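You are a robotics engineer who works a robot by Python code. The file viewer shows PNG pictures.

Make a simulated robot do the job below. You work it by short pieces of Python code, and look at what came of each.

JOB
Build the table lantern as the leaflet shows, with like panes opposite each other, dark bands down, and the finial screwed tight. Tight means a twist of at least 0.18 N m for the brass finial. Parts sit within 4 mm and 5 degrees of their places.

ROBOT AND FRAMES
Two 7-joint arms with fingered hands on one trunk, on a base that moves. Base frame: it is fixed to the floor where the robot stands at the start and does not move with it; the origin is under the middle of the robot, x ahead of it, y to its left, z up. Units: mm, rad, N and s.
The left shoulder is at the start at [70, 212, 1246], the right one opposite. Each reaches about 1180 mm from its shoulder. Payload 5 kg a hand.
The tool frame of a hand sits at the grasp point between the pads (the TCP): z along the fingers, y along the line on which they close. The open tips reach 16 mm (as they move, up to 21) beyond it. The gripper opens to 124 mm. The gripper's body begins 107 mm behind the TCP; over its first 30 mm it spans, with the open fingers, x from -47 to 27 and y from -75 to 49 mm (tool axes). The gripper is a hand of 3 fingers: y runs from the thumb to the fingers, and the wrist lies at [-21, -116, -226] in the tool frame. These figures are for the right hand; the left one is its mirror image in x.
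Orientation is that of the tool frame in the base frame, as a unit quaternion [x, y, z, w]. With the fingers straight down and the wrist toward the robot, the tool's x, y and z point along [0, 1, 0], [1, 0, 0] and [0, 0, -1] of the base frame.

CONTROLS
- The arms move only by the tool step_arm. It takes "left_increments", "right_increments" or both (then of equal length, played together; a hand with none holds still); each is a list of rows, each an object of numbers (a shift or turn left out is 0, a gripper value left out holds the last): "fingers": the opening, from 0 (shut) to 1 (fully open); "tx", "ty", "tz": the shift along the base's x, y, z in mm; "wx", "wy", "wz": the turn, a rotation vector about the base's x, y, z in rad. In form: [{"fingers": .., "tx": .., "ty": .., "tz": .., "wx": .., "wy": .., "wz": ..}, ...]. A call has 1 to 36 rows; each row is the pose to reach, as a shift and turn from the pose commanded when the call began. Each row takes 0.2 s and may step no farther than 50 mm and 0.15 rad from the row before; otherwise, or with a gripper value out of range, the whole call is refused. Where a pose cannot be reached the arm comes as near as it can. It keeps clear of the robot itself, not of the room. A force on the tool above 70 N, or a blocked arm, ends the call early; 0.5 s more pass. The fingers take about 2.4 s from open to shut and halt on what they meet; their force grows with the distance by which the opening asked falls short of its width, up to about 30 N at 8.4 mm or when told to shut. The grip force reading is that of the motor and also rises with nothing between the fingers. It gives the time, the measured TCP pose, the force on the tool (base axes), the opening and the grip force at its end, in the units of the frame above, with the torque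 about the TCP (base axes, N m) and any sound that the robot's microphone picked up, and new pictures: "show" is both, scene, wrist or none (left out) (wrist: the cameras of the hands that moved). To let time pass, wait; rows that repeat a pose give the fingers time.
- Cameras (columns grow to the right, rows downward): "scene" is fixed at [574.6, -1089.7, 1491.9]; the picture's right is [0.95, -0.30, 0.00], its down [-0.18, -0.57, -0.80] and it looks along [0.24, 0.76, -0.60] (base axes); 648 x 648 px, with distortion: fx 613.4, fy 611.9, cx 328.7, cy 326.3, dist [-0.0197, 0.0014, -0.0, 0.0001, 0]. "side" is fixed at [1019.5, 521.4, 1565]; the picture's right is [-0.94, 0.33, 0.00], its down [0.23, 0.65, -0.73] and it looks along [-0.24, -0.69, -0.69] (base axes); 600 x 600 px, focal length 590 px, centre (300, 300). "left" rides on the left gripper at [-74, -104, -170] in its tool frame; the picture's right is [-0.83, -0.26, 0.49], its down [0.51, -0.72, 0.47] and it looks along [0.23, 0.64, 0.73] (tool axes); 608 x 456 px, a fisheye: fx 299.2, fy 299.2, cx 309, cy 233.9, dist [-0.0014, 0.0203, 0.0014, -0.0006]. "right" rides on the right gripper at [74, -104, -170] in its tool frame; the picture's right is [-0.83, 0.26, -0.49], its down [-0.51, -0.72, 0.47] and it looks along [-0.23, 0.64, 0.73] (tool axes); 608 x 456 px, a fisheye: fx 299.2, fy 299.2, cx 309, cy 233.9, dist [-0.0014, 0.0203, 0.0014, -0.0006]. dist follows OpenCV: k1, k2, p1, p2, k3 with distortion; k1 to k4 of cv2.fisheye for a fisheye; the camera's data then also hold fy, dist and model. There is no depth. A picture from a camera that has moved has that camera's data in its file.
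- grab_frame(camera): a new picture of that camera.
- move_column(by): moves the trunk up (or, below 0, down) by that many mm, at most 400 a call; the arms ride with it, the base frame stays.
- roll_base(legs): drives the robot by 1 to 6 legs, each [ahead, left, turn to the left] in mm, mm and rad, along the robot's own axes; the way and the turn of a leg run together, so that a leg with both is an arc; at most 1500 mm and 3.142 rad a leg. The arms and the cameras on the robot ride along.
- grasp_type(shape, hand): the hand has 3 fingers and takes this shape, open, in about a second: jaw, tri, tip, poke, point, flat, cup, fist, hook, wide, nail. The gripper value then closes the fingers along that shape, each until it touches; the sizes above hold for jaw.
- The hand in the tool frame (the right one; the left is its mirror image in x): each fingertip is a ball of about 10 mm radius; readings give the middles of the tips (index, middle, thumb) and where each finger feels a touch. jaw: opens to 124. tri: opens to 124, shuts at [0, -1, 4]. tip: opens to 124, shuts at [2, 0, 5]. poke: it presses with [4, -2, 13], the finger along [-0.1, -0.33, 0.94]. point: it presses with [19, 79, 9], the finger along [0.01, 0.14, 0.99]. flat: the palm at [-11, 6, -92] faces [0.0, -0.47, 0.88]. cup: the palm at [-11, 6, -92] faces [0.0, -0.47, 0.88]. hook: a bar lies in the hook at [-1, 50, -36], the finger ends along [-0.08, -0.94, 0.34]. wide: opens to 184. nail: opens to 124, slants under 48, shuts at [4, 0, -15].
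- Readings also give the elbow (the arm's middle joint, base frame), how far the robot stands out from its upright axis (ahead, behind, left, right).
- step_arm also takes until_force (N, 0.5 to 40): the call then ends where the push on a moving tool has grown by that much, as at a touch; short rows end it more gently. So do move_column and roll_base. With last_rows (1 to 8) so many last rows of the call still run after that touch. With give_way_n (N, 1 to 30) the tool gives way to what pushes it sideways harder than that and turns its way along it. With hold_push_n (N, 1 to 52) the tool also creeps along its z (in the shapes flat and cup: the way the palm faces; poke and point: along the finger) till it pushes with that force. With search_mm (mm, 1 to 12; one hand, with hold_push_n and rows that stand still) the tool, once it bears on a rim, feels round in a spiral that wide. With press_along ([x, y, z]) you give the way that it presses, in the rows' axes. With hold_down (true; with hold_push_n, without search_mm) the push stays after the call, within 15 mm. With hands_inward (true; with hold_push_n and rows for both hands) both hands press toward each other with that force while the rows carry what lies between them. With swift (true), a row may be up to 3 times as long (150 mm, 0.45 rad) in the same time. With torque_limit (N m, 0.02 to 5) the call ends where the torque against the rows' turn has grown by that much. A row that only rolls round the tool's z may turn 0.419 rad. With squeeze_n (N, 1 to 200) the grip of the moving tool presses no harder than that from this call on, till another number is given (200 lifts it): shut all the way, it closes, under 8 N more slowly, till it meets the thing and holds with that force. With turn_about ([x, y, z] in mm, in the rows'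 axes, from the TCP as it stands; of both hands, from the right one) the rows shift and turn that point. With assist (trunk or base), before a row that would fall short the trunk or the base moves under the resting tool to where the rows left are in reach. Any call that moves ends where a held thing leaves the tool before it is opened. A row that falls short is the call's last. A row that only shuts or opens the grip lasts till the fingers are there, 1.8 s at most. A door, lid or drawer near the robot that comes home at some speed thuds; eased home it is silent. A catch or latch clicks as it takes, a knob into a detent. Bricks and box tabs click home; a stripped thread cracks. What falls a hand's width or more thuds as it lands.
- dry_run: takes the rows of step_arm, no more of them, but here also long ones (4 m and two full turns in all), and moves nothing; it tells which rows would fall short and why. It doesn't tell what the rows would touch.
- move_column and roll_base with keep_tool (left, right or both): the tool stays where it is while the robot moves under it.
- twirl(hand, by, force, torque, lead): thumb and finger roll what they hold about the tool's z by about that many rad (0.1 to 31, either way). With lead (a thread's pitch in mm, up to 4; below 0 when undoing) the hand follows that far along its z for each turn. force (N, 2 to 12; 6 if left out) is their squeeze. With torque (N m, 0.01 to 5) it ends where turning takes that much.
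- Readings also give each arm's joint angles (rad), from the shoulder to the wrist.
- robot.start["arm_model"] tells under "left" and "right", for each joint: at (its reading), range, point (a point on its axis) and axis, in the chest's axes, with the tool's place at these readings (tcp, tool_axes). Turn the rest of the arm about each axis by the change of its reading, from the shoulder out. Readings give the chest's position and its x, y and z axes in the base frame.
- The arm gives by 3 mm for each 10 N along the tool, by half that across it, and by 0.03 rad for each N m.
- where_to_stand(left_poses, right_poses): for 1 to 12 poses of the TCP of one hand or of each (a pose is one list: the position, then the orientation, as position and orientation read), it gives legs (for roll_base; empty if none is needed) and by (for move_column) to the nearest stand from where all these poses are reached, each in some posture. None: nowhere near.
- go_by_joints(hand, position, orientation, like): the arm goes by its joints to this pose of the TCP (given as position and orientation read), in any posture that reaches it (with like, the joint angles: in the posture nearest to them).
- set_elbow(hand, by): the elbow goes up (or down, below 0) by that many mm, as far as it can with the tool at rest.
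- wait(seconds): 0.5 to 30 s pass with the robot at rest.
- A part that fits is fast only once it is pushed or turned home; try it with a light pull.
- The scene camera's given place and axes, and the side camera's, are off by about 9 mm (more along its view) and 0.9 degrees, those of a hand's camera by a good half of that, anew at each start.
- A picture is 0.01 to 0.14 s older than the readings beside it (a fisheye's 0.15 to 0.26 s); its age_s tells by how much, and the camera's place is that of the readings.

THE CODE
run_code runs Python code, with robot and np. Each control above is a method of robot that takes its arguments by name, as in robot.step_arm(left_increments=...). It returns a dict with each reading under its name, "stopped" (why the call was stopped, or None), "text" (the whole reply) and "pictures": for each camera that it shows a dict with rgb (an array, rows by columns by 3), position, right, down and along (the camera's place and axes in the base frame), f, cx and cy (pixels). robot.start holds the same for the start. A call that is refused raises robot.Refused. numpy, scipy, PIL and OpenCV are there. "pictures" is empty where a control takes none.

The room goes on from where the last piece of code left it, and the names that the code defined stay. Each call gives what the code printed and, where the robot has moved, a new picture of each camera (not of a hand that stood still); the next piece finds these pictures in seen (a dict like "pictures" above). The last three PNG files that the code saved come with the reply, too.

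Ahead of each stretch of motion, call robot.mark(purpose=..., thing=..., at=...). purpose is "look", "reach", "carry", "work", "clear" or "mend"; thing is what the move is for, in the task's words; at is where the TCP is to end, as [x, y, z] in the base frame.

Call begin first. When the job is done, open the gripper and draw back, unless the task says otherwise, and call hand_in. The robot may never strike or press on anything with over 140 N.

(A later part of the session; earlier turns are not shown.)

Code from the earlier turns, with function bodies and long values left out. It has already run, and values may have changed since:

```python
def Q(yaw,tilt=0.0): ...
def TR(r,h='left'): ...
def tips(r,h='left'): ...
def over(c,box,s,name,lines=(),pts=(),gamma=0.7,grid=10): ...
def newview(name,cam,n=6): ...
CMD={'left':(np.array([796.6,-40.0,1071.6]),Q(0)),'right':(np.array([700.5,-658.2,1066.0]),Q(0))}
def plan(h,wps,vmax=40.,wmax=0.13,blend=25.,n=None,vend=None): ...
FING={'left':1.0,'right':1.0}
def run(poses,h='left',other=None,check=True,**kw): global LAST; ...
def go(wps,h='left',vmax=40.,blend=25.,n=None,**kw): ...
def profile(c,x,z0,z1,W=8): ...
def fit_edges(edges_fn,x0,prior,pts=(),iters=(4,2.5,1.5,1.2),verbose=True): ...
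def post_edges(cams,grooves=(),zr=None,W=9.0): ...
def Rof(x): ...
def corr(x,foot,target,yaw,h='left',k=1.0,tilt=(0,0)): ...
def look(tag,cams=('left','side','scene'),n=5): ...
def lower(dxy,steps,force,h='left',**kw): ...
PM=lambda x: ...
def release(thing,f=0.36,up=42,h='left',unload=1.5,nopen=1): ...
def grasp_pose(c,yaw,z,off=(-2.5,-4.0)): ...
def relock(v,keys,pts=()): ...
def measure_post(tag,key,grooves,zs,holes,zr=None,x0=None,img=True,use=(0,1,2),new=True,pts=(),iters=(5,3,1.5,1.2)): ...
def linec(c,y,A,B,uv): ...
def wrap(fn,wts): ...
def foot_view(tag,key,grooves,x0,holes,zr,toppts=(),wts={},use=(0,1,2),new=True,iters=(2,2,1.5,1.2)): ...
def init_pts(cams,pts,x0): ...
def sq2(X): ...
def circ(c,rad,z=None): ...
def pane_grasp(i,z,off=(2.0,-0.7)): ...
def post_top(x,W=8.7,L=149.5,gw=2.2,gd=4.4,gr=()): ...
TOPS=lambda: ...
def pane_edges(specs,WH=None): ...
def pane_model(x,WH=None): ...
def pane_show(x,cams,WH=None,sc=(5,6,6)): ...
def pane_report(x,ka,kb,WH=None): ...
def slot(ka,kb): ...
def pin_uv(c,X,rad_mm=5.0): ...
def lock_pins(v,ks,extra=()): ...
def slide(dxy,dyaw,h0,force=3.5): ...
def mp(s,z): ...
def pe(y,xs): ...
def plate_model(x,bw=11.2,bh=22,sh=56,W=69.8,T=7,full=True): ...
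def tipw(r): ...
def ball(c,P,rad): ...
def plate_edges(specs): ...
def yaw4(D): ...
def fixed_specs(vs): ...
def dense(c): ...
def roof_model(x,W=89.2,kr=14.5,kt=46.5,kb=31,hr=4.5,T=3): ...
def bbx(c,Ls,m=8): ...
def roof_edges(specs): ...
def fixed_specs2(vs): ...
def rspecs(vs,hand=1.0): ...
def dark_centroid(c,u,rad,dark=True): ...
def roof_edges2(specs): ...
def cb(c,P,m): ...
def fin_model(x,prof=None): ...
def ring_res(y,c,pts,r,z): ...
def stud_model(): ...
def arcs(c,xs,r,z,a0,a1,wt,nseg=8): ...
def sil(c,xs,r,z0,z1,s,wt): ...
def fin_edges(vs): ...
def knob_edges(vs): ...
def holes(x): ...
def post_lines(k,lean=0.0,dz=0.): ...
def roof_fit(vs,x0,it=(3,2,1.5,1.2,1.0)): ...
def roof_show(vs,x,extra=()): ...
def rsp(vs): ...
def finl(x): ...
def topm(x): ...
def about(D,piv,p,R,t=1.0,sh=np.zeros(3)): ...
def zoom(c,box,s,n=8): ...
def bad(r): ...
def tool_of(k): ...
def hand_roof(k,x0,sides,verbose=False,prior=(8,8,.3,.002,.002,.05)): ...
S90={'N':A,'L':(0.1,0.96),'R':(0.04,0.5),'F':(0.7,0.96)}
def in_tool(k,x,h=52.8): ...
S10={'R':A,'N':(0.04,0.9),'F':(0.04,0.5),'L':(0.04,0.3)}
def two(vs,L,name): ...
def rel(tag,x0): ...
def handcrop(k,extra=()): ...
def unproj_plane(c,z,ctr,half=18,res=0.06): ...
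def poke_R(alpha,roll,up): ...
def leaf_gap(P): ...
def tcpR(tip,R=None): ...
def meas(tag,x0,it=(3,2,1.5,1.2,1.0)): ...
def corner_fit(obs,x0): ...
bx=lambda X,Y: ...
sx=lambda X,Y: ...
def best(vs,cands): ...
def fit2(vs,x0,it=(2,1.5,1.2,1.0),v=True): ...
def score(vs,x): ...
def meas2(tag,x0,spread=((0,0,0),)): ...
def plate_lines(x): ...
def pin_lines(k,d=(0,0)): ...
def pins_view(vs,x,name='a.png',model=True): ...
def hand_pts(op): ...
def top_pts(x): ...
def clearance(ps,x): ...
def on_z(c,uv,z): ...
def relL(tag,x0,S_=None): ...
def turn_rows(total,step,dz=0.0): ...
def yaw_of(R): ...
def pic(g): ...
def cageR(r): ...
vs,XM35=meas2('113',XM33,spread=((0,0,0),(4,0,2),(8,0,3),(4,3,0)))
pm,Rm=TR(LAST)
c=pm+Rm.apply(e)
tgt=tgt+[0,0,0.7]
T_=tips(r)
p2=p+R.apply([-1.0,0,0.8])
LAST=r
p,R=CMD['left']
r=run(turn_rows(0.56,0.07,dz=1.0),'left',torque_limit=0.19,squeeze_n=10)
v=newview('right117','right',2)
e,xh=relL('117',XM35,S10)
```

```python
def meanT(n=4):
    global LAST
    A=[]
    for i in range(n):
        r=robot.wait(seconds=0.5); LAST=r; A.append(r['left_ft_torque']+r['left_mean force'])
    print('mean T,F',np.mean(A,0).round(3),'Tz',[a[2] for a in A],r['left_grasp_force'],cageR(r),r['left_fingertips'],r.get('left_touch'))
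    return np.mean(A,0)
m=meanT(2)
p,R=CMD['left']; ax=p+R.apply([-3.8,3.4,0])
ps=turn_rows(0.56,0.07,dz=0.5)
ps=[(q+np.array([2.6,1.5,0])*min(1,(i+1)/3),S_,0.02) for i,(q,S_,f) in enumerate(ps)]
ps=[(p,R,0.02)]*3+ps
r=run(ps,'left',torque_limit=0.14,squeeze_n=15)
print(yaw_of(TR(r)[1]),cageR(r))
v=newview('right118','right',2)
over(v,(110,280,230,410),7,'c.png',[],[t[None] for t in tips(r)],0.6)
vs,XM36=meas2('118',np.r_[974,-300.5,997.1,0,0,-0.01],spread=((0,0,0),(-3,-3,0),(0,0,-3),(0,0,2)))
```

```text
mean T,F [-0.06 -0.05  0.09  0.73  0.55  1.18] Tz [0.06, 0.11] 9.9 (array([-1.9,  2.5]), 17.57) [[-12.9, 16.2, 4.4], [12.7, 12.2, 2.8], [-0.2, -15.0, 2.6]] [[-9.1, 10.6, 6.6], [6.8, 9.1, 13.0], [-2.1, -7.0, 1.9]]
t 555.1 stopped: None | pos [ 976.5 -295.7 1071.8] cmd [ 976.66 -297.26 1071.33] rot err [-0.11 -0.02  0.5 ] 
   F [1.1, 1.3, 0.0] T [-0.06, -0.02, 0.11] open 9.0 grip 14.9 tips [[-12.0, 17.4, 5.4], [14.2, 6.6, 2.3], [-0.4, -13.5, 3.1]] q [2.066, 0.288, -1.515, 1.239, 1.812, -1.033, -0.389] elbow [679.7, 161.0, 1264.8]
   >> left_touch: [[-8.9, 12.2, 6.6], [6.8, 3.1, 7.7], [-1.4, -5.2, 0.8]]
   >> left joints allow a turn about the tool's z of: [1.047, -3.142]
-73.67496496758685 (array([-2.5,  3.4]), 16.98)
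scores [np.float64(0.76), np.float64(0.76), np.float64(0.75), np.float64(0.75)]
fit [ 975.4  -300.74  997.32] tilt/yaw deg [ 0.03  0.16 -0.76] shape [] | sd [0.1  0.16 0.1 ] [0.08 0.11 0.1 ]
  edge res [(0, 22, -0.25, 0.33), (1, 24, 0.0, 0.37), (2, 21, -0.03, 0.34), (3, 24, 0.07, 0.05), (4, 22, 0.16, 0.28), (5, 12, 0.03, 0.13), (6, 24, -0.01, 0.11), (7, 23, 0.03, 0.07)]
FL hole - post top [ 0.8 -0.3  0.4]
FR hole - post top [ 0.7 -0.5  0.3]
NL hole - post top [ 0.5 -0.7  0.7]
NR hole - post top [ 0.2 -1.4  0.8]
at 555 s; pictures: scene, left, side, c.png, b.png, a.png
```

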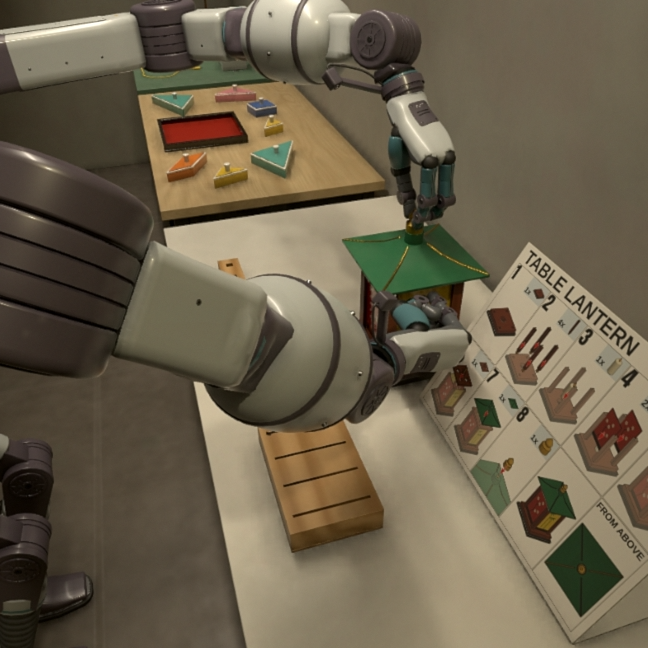

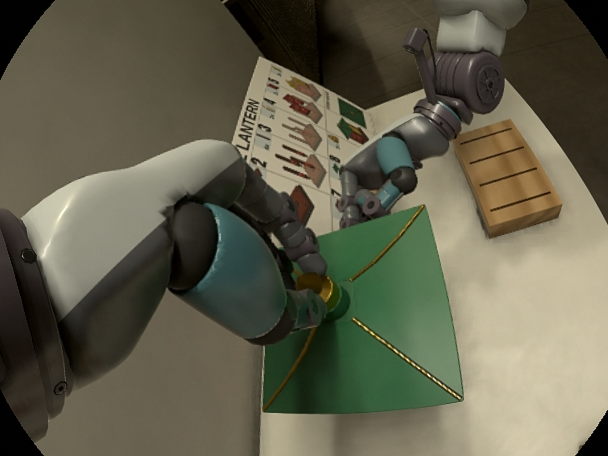

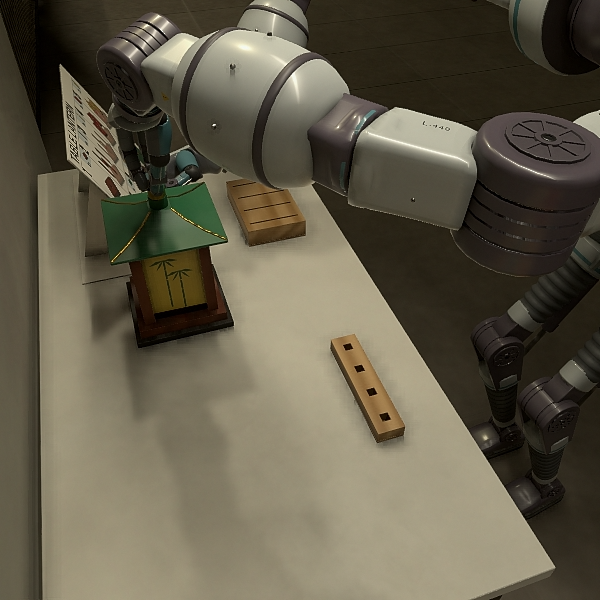

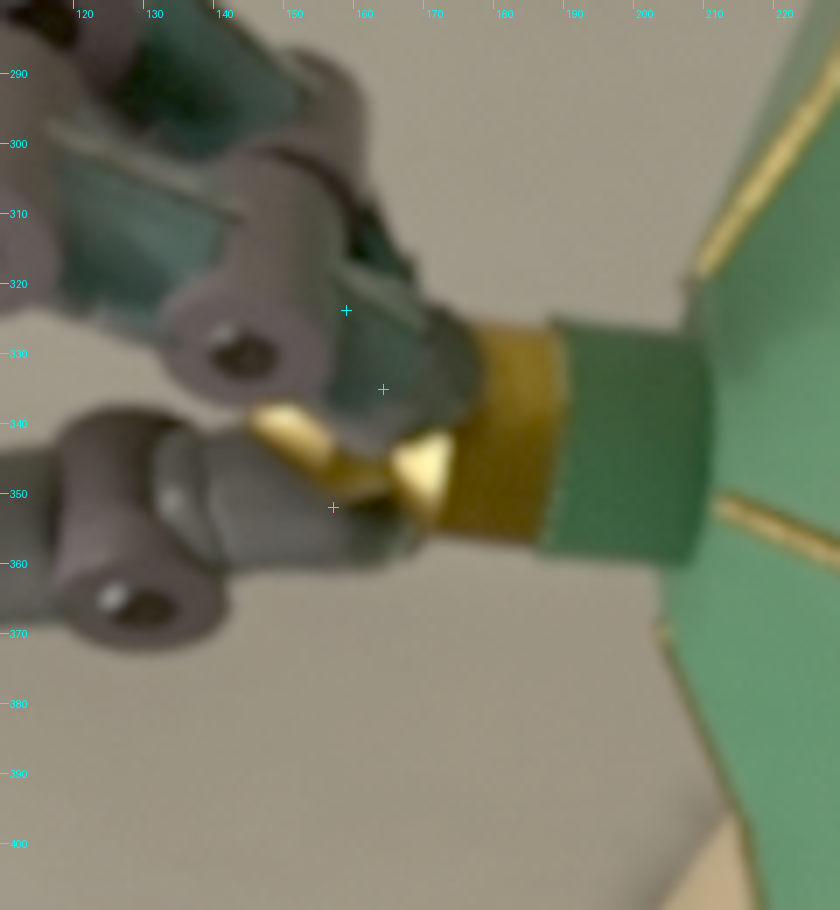

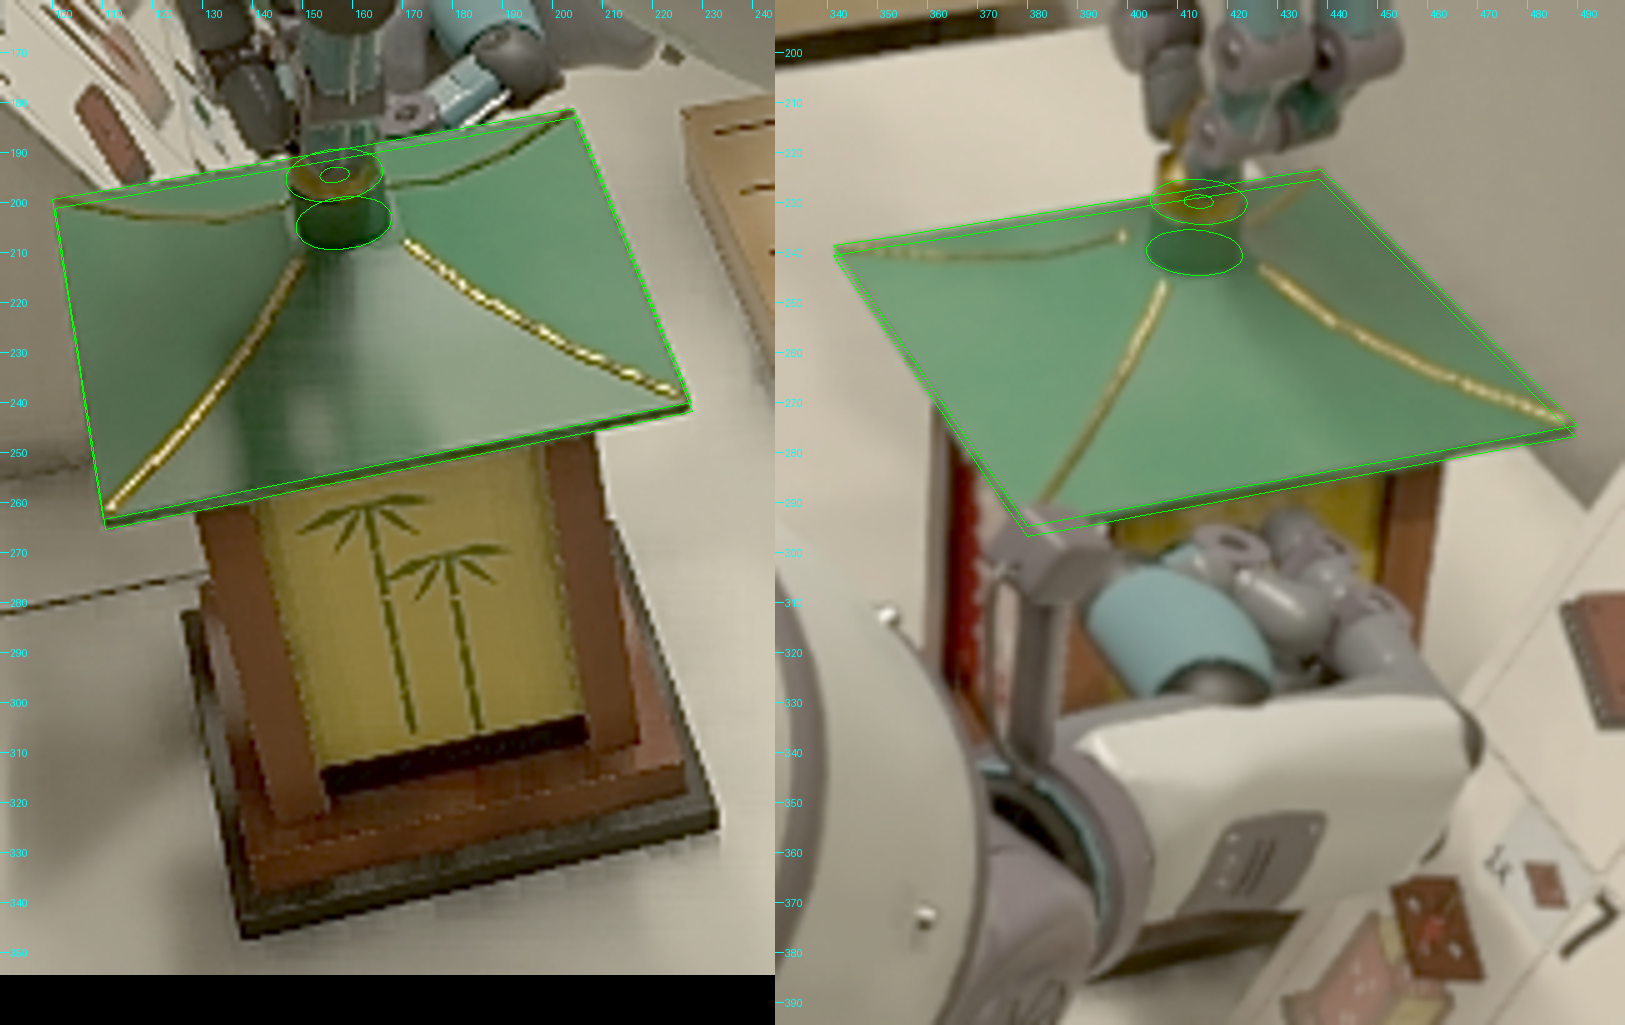

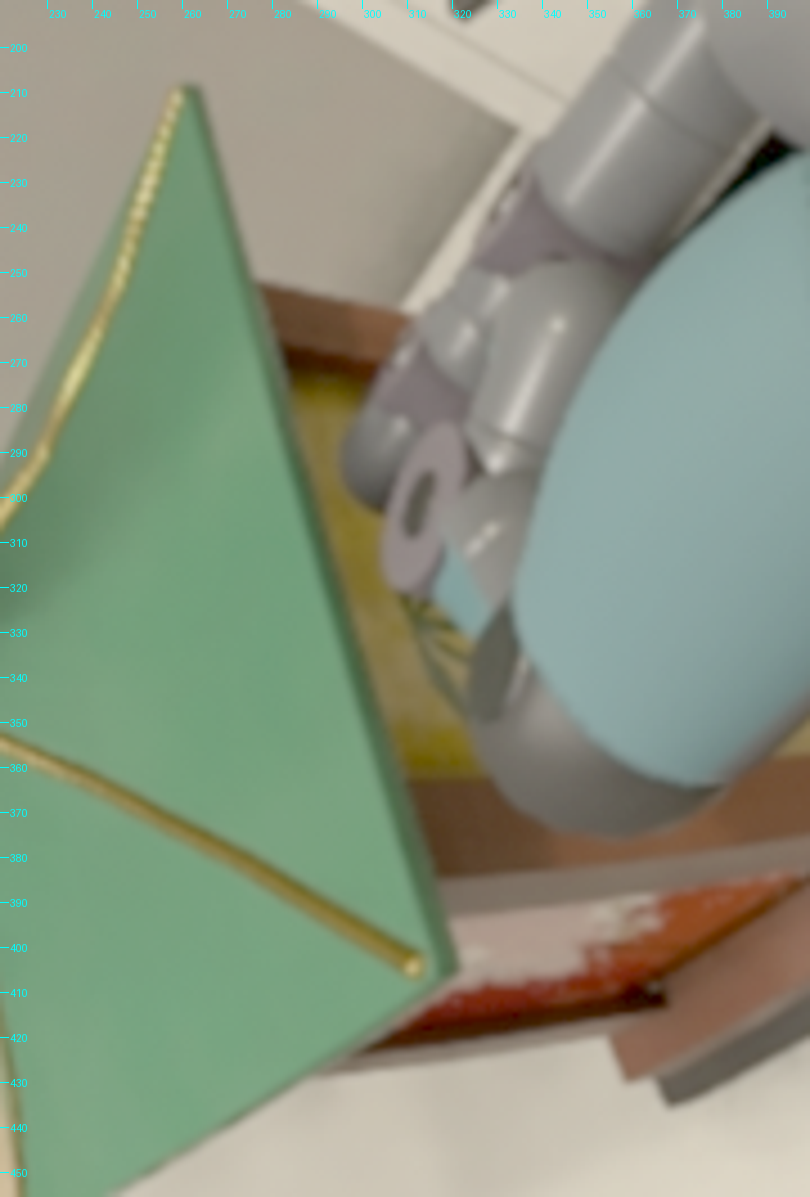

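```python
m=meanT(8)
L=sum([post_lines(k,0,0) for k in ('FL','FR','NL','NR')],[])
two(vs,L,'c.png')
e,xh=relL('119',XM36,S90)
handcrop('left119').save('a.png')
```

```text
mean T,F [-0.1  -0.07  0.11  0.43  0.15  0.46] Tz [0.07, 0.08, 0.12, 0.11, 0.11, 0.11, 0.15, 0.1] 14.8 (array([-2.8,  3.8]), 16.76) [[-13.6, 16.6, 4.6], [13.6, 7.5, 1.2], [-1.6, -12.9, 2.3]] [[-10.2, 11.9, 6.0], [6.4, 3.2, 9.9], [-3.2, -5.2, 2.4]]
collar in tool [-4.93  3.61 18.78] roof [ 972.99 -301.54  998.95] -0.96
at 559 s; pictures: scene, side, c.png, a.png
```

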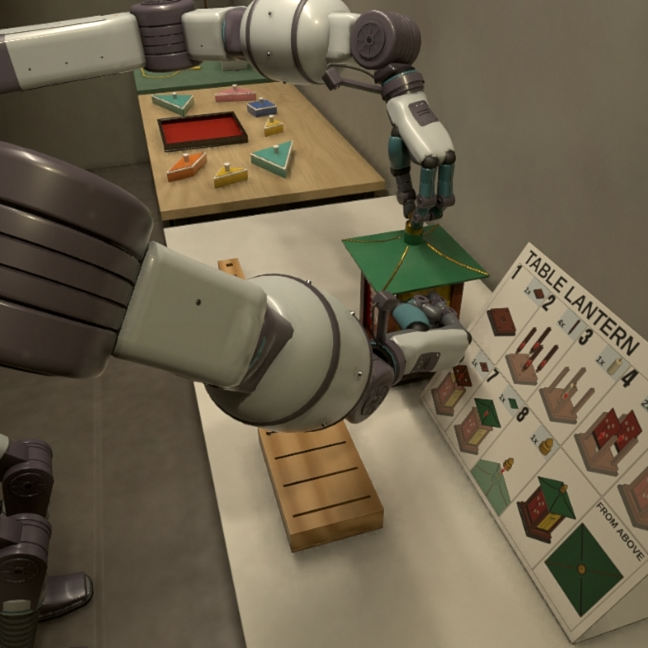

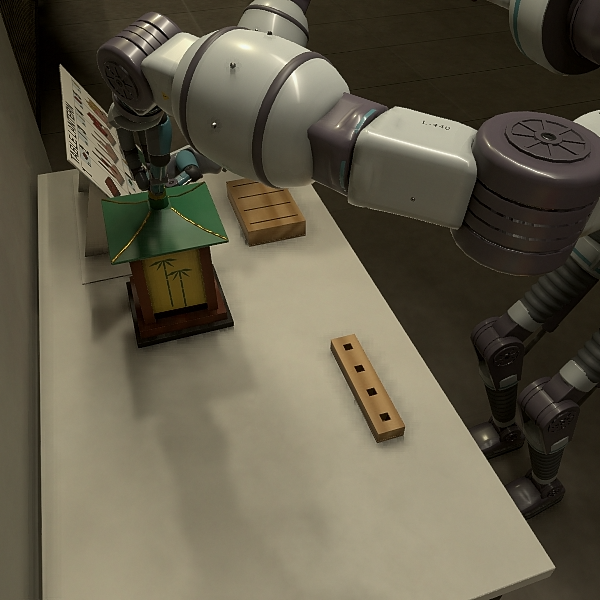

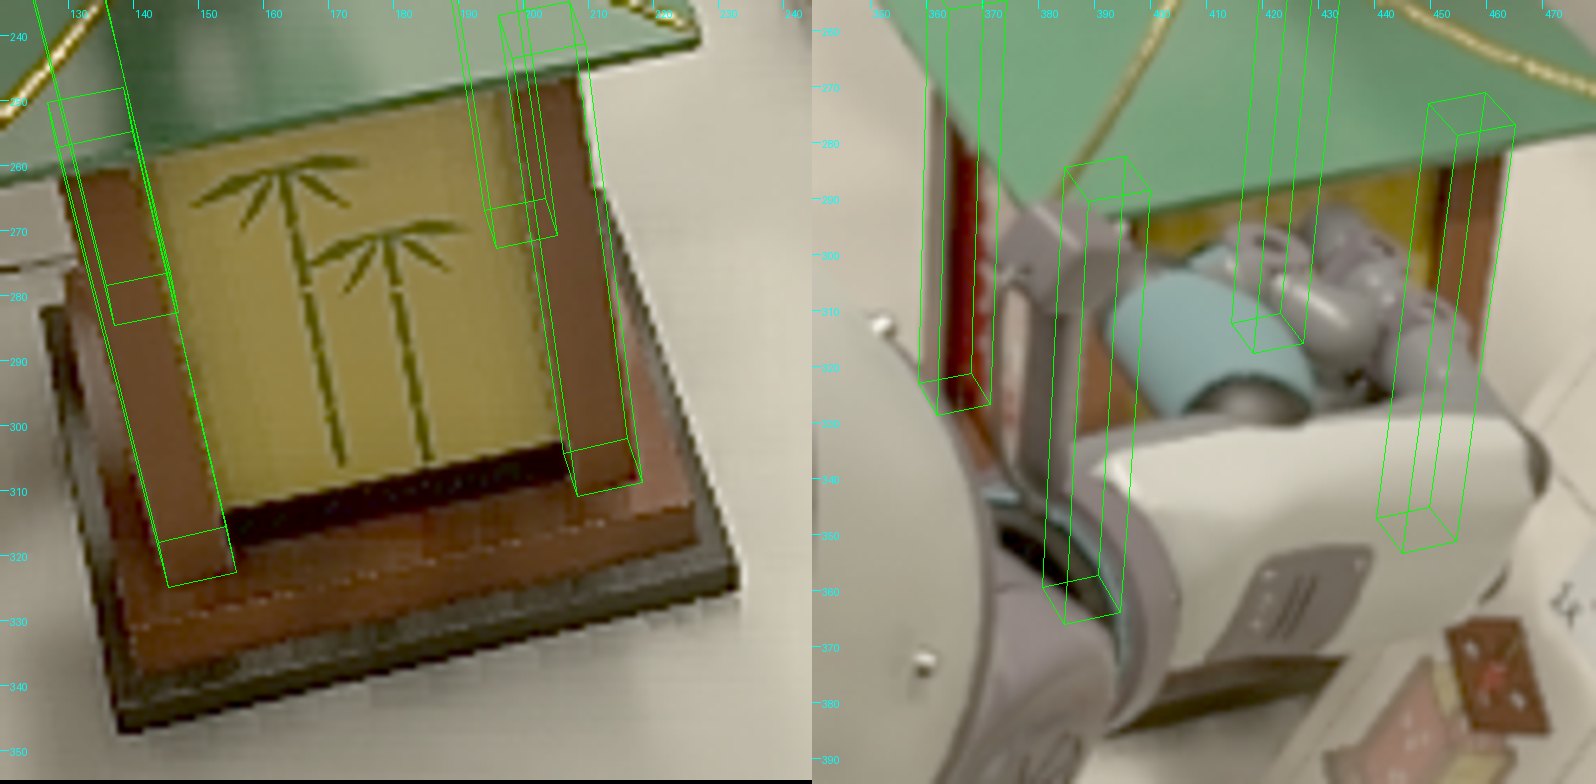

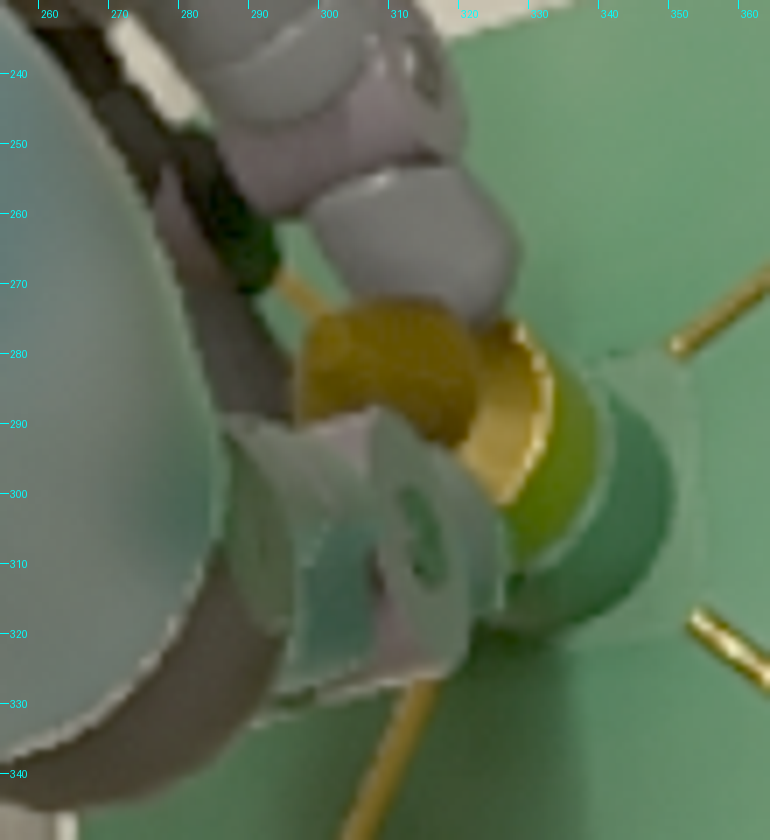

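```python
p,R=CMD['left']; ax=p+R.apply([-4.2,3.5,0])
ps=turn_rows(0.49,0.07,dz=0.0)
ps=[(q,S_,0.0) for i,(q,S_,f) in enumerate(ps)]
ps=[(p,R,0.0)]*3+ps
r=run(ps,'left',torque_limit=0.125,squeeze_n=20)
print(yaw_of(TR(r)[1]),cageR(r))
m=meanT(5)
e,xh=relL('120',XM36,S90)
handcrop('left120').save('a.png')
```

```text
t 562.3 stopped: None | pos [ 976.2 -298.  1070.8] cmd [ 978.42 -299.25 1071.23] rot err [-0.67  0.19  0.54] 
   F [1.2, -0.1, 2.7] T [-0.16, 0.0, 0.21] open 7.5 grip 19.8 tips [[-10.6, 18.0, 5.5], [13.6, 7.1, 2.5], [-2.1, -11.7, 2.3]] q [2.019, 0.162, -1.395, 0.963, 2.007, -1.337, -1.011] elbow [686.4, 103.4, 1242.0]
   >> left_touch: [[-9.3, 14.0, 7.6], [7.1, 2.8, 10.7], [-4.1, -4.7, 2.2]]
   >> left joints allow a turn about the tool's z of: [0.698, -3.665]
-101.70591632835288 (array([-2.2,  4.3]), 16.04)
mean T,F [-0.14  0.03  0.16  0.82  0.52  2.4 ] Tz [0.26, 0.24, 0.08, 0.15, 0.05] 19.8 (array([-3.2,  3.3]), 16.18) [[-13.2, 16.0, 5.5], [12.7, 6.1, 0.7], [4.8, -10.8, 1.0]] [[-10.5, 12.4, 7.3], None, [1.3, -3.6, -0.5]]
collar in tool [-6.7   2.33 19.41] roof [ 970.9  -299.92  998.24] -0.74
at 565 s; pictures: scene, left, side, a.png
```

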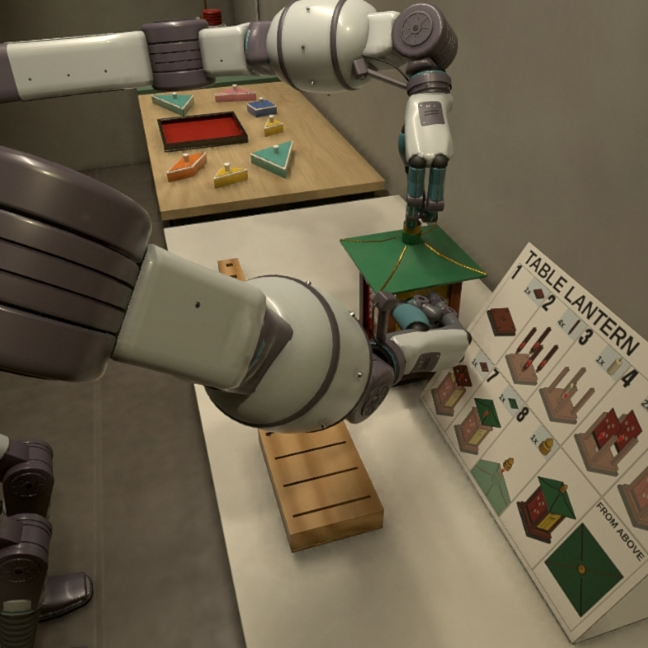

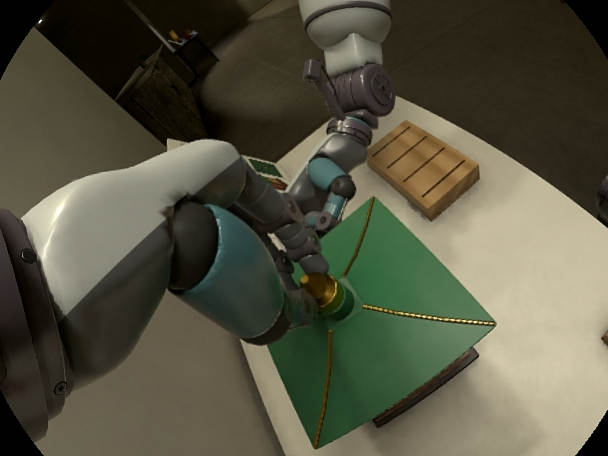

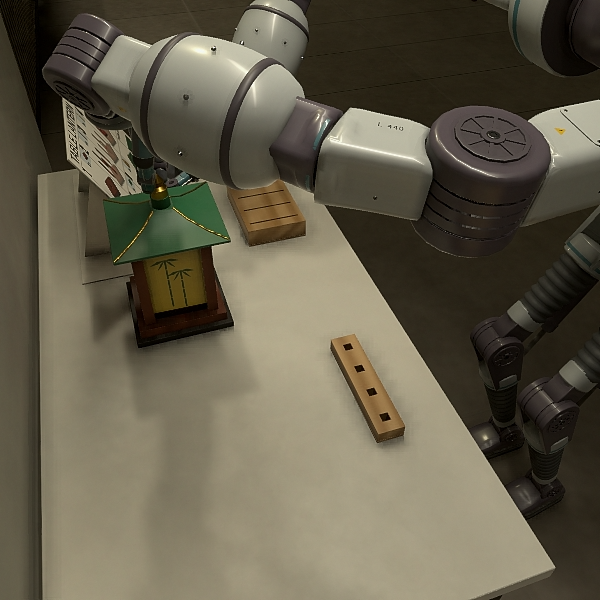

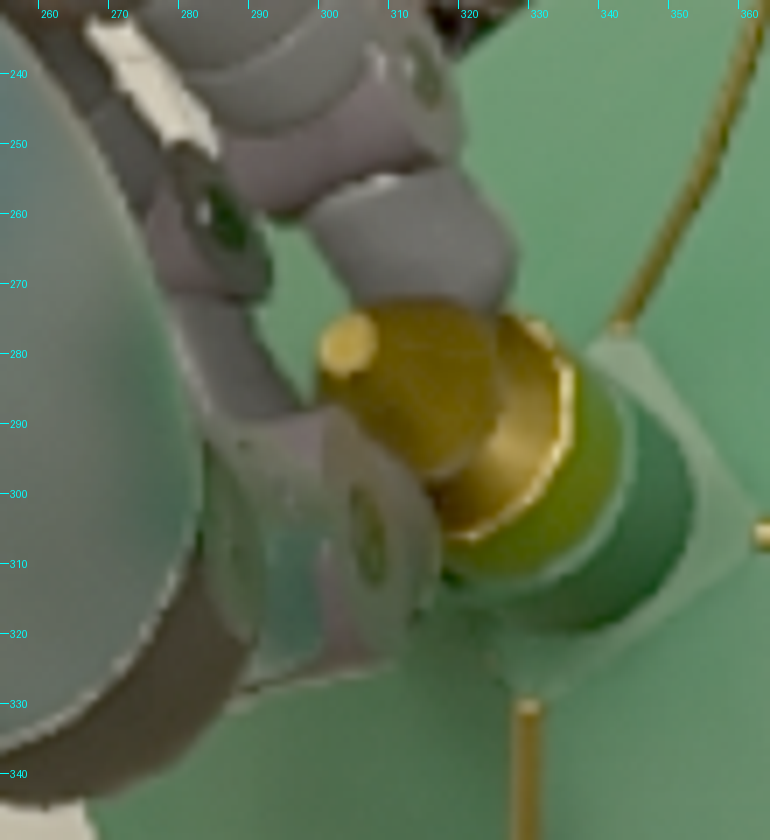

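```python
print([l for l in LAST['text'].split('\n') if 'sound' in l or 'heard' in l or 'crack' in l])
p,R=CMD['left']
robot.mark(purpose="clear",thing="brass finial",at=[float(v) for v in p])
r=run([(p,R,f) for f in (0.1,0.2,0.3,0.36,0.36)],'left',check=False)
vs,XM37=meas2('121',np.r_[974,-300.5,997.1,0,0,0.02],spread=((0,0,0),(-3,0,0),(0,0,-2),(0,0,2)))
L=sum([post_lines(k,0,0) for k in ('FL','FR','NL','NR')],[])
two(vs,L,'c.png')
```

```text
[]
t 567.3 stopped: None | pos [ 977.6 -298.7 1070.9] cmd [ 978.42 -299.25 1071.23] rot err [-0.19  0.37  0.19] 
   F [0.2, 0.0, -0.1] T [0.0, 0.02, 0.01] open 44.2 grip 0.1 tips [[-11.8, 32.5, 5.1], [11.9, 32.0, 4.5], [1.3, -32.7, 3.2]] q [2.021, 0.157, -1.396, 0.958, 2.005, -1.344, -1.014] elbow [687.9, 98.4, 1244.2]
   >> left_mean force: [0.43, -0.14, 0.96]
   >> left joints allow a turn about the tool's z of: [0.698, -3.665]
scores [np.float64(0.77), np.float64(0.77), np.float64(0.76), np.float64(0.76)]
fit [ 975.08 -300.27  997.05] tilt/yaw deg [0.04 0.16 0.85] shape [] | sd [0.1  0.16 0.09] [0.08 0.1  0.1 ]
  edge res [(0, 23, -0.21, 0.28), (1, 24, -0.07, 0.31), (2, 18, -0.0, 0.3), (3, 24, 0.08, 0.07), (4, 22, 0.09, 0.3), (5, 14, 0.07, 0.17), (6, 24, 0.02, 0.09), (7, 23, 0.03, 0.15)]
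FL hole - post top [-1.1  1.7  0.1]
FR hole - post top [1.9 1.5 0. ]
NL hole - post top [-1.4 -1.7  0.4]
NR hole - post top [ 1.4 -2.5  0.5]
at 567 s; pictures: scene, left, side, b.png, a.png, c.png
```

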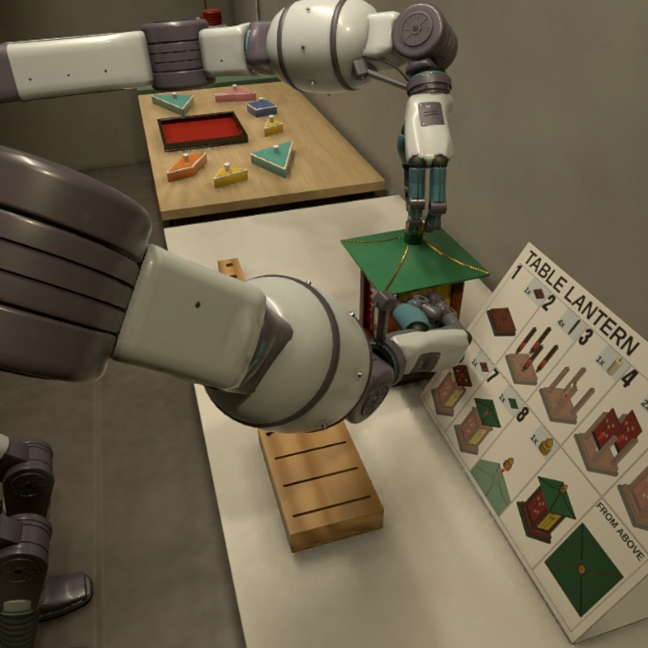

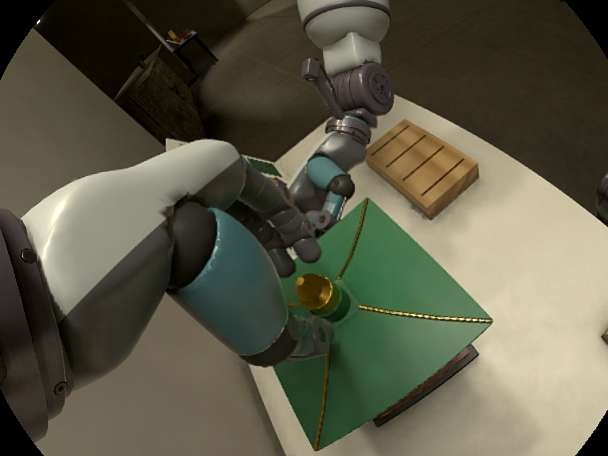

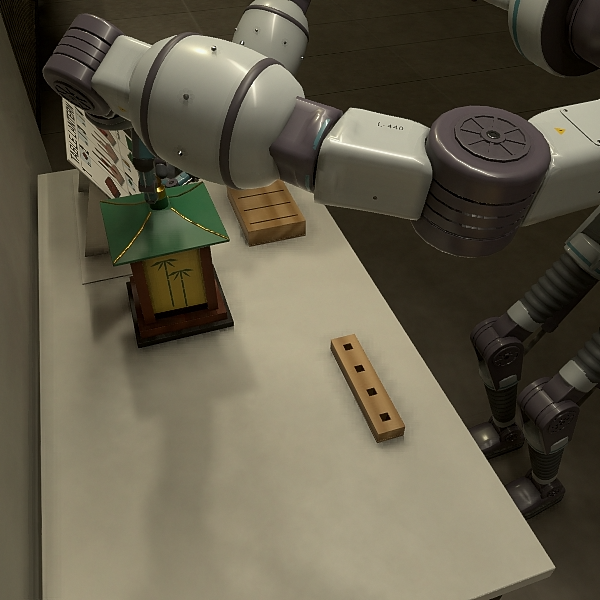

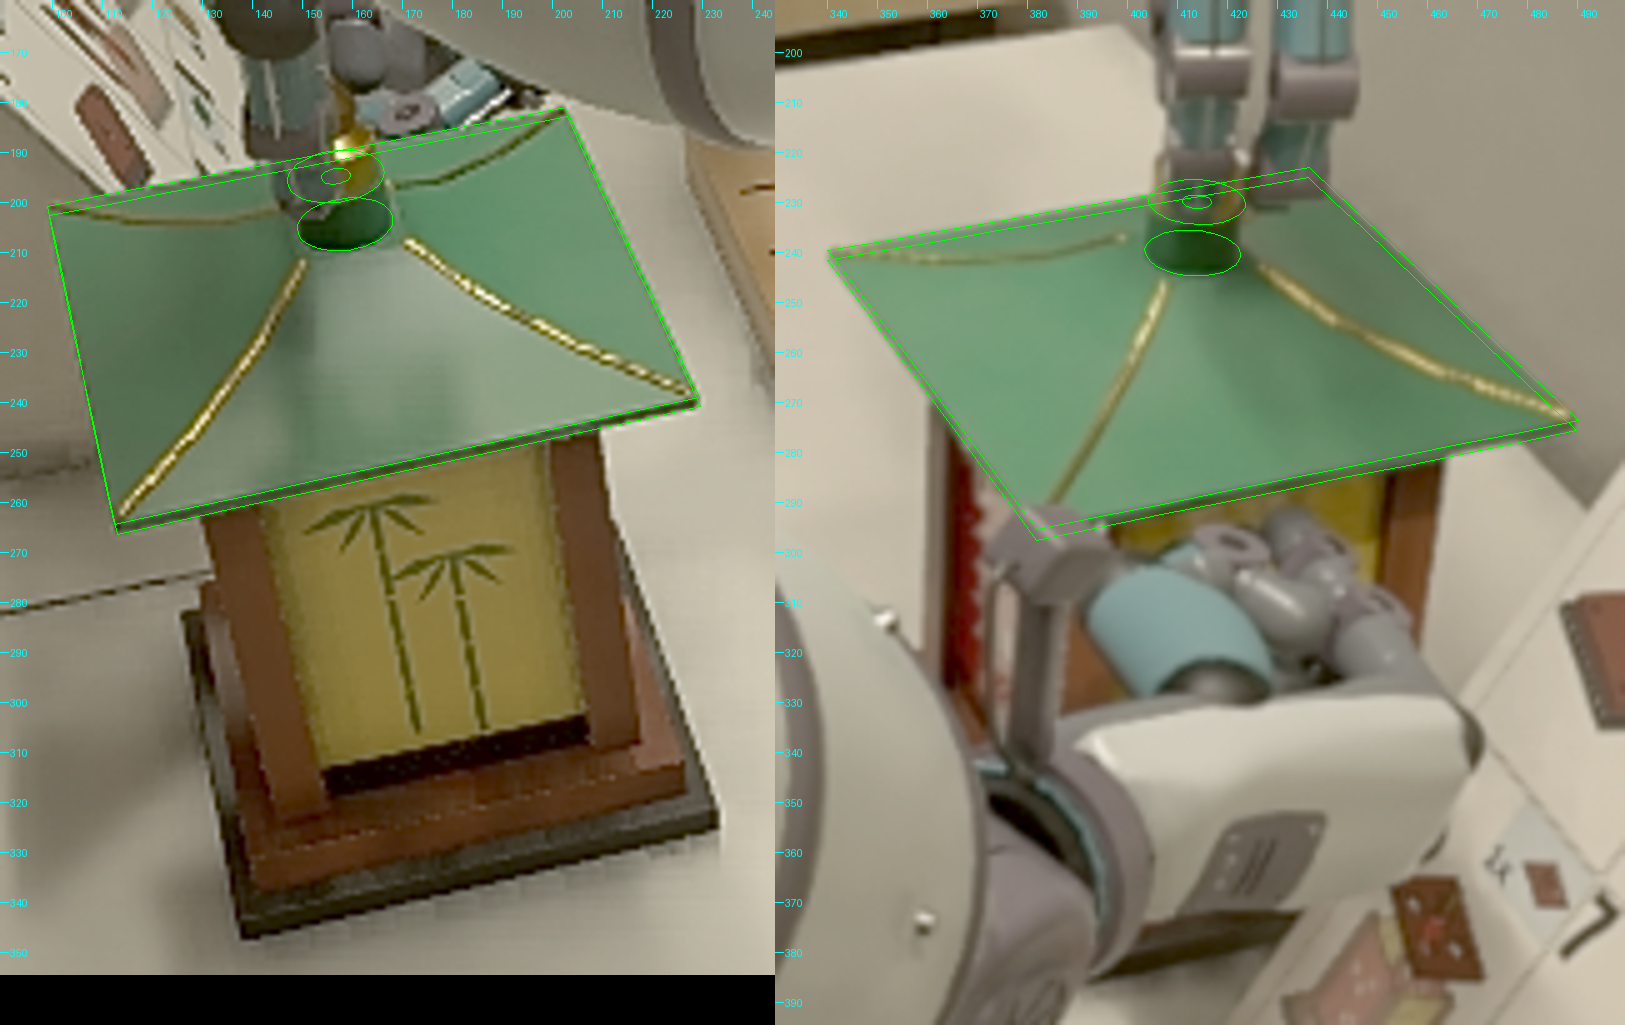

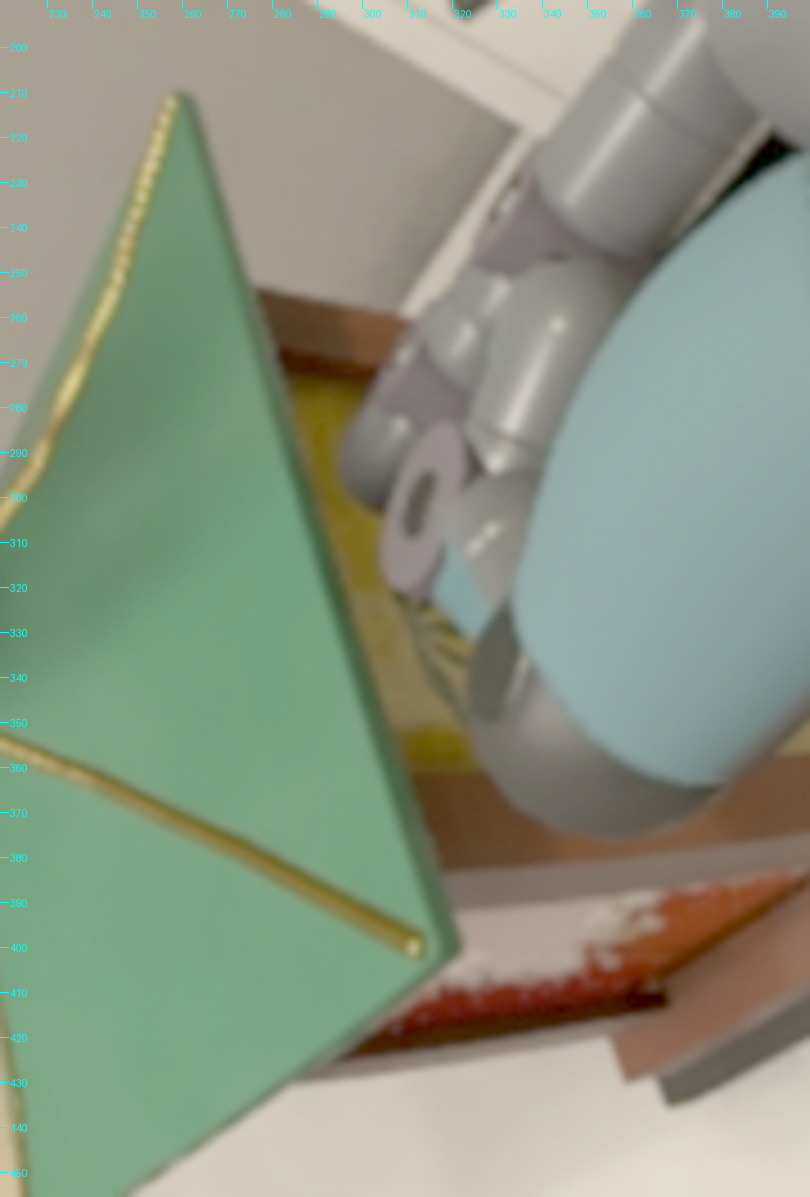

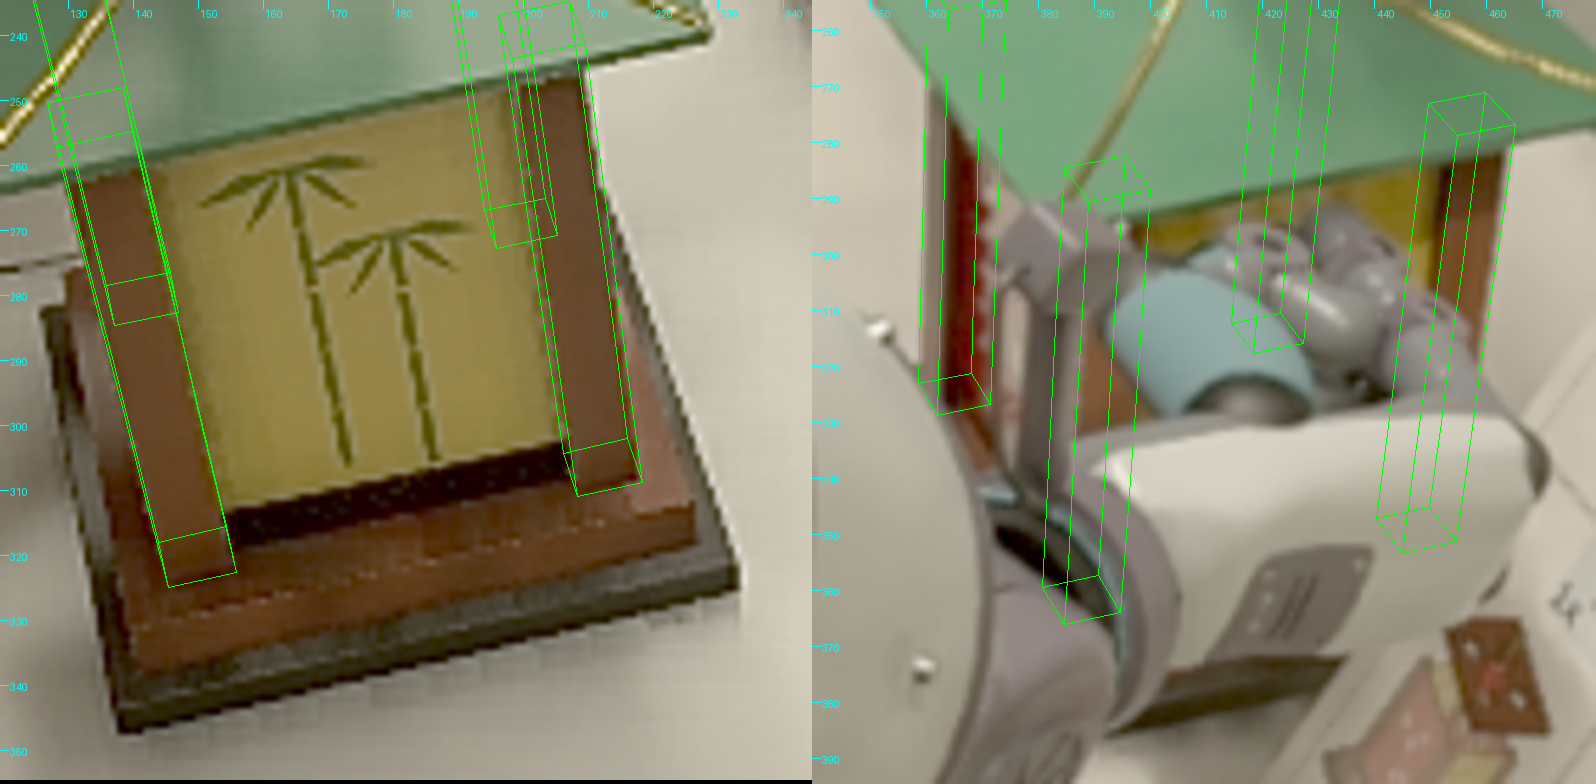

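```python
R2=Q(-10); tgt=np.array([970.2,-300.3,1070.6])
robot.mark(purpose="reach",thing="brass finial, at its neck",at=[float(v) for v in tgt])
p,R=CMD['left']
ps=plan('left',[(tgt,R2,0.27)],vmax=40,wmax=0.13)
# keep the finial's axis at the same place in the hand all the way
ps2=[]
for i,(q,S_,f) in enumerate(ps):
    t=(S_*R.inv()).magnitude()/(R2*R.inv()).magnitude()
    a0=p+R.apply([0,3.9,0]); a1=tgt+R2.apply([0,3.9,0])
    ps2.append((a0*(1-t)+a1*t-S_.apply([0,3.9,0]),S_,f))
print([np.round(np.linalg.norm((q+S_.apply(np.array([[-12.2,f*62+10,4],[12.6,f*62+10,4],[0,-f*62-10,4]])))[:,:2]-XM37[:2],axis=1)).min() for q,S_,f in ps2])
r=run(ps2,'left')
e,xh=relL('122',XM37,S10)
v=newview('right122','right',4)
over(v,(110,280,230,410),7,'a.png',[],[t[None] for t in tips(r)],0.6)
```

```text
[np.float64(32.0), np.float64(32.0), np.float64(32.0), np.float64(32.0), np.float64(31.0), np.float64(31.0), np.float64(30.0), np.float64(30.0), np.float64(29.0), np.float64(28.0), np.float64(27.0), np.float64(26.0), np.float64(26.0), np.float64(25.0), np.float64(25.0)]
t 570.9 stopped: None | pos [ 970.4 -299.9 1070.3] cmd [ 970.2 -300.3 1070.6] rot err [-0.07  0.09  0.34] 
   F [-0.1, -0.8, -0.6] T [0.01, 0.02, 0.02] open 34.4 grip 0.1 tips [[-12.0, 27.1, 4.5], [12.1, 26.1, 4.3], [0.3, -27.3, 2.9]] q [2.285, 0.241, -1.808, 1.497, 1.22, -1.133, 1.225] elbow [673.1, 138.2, 1353.6]
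   >> left joints allow a turn about the tool's z of: [2.269, -2.094]
collar in tool [ 0.65  4.97 18.38] roof [ 974.92 -298.92  999.08] 0.93
at 571 s; pictures: scene, left, side, a.png
```

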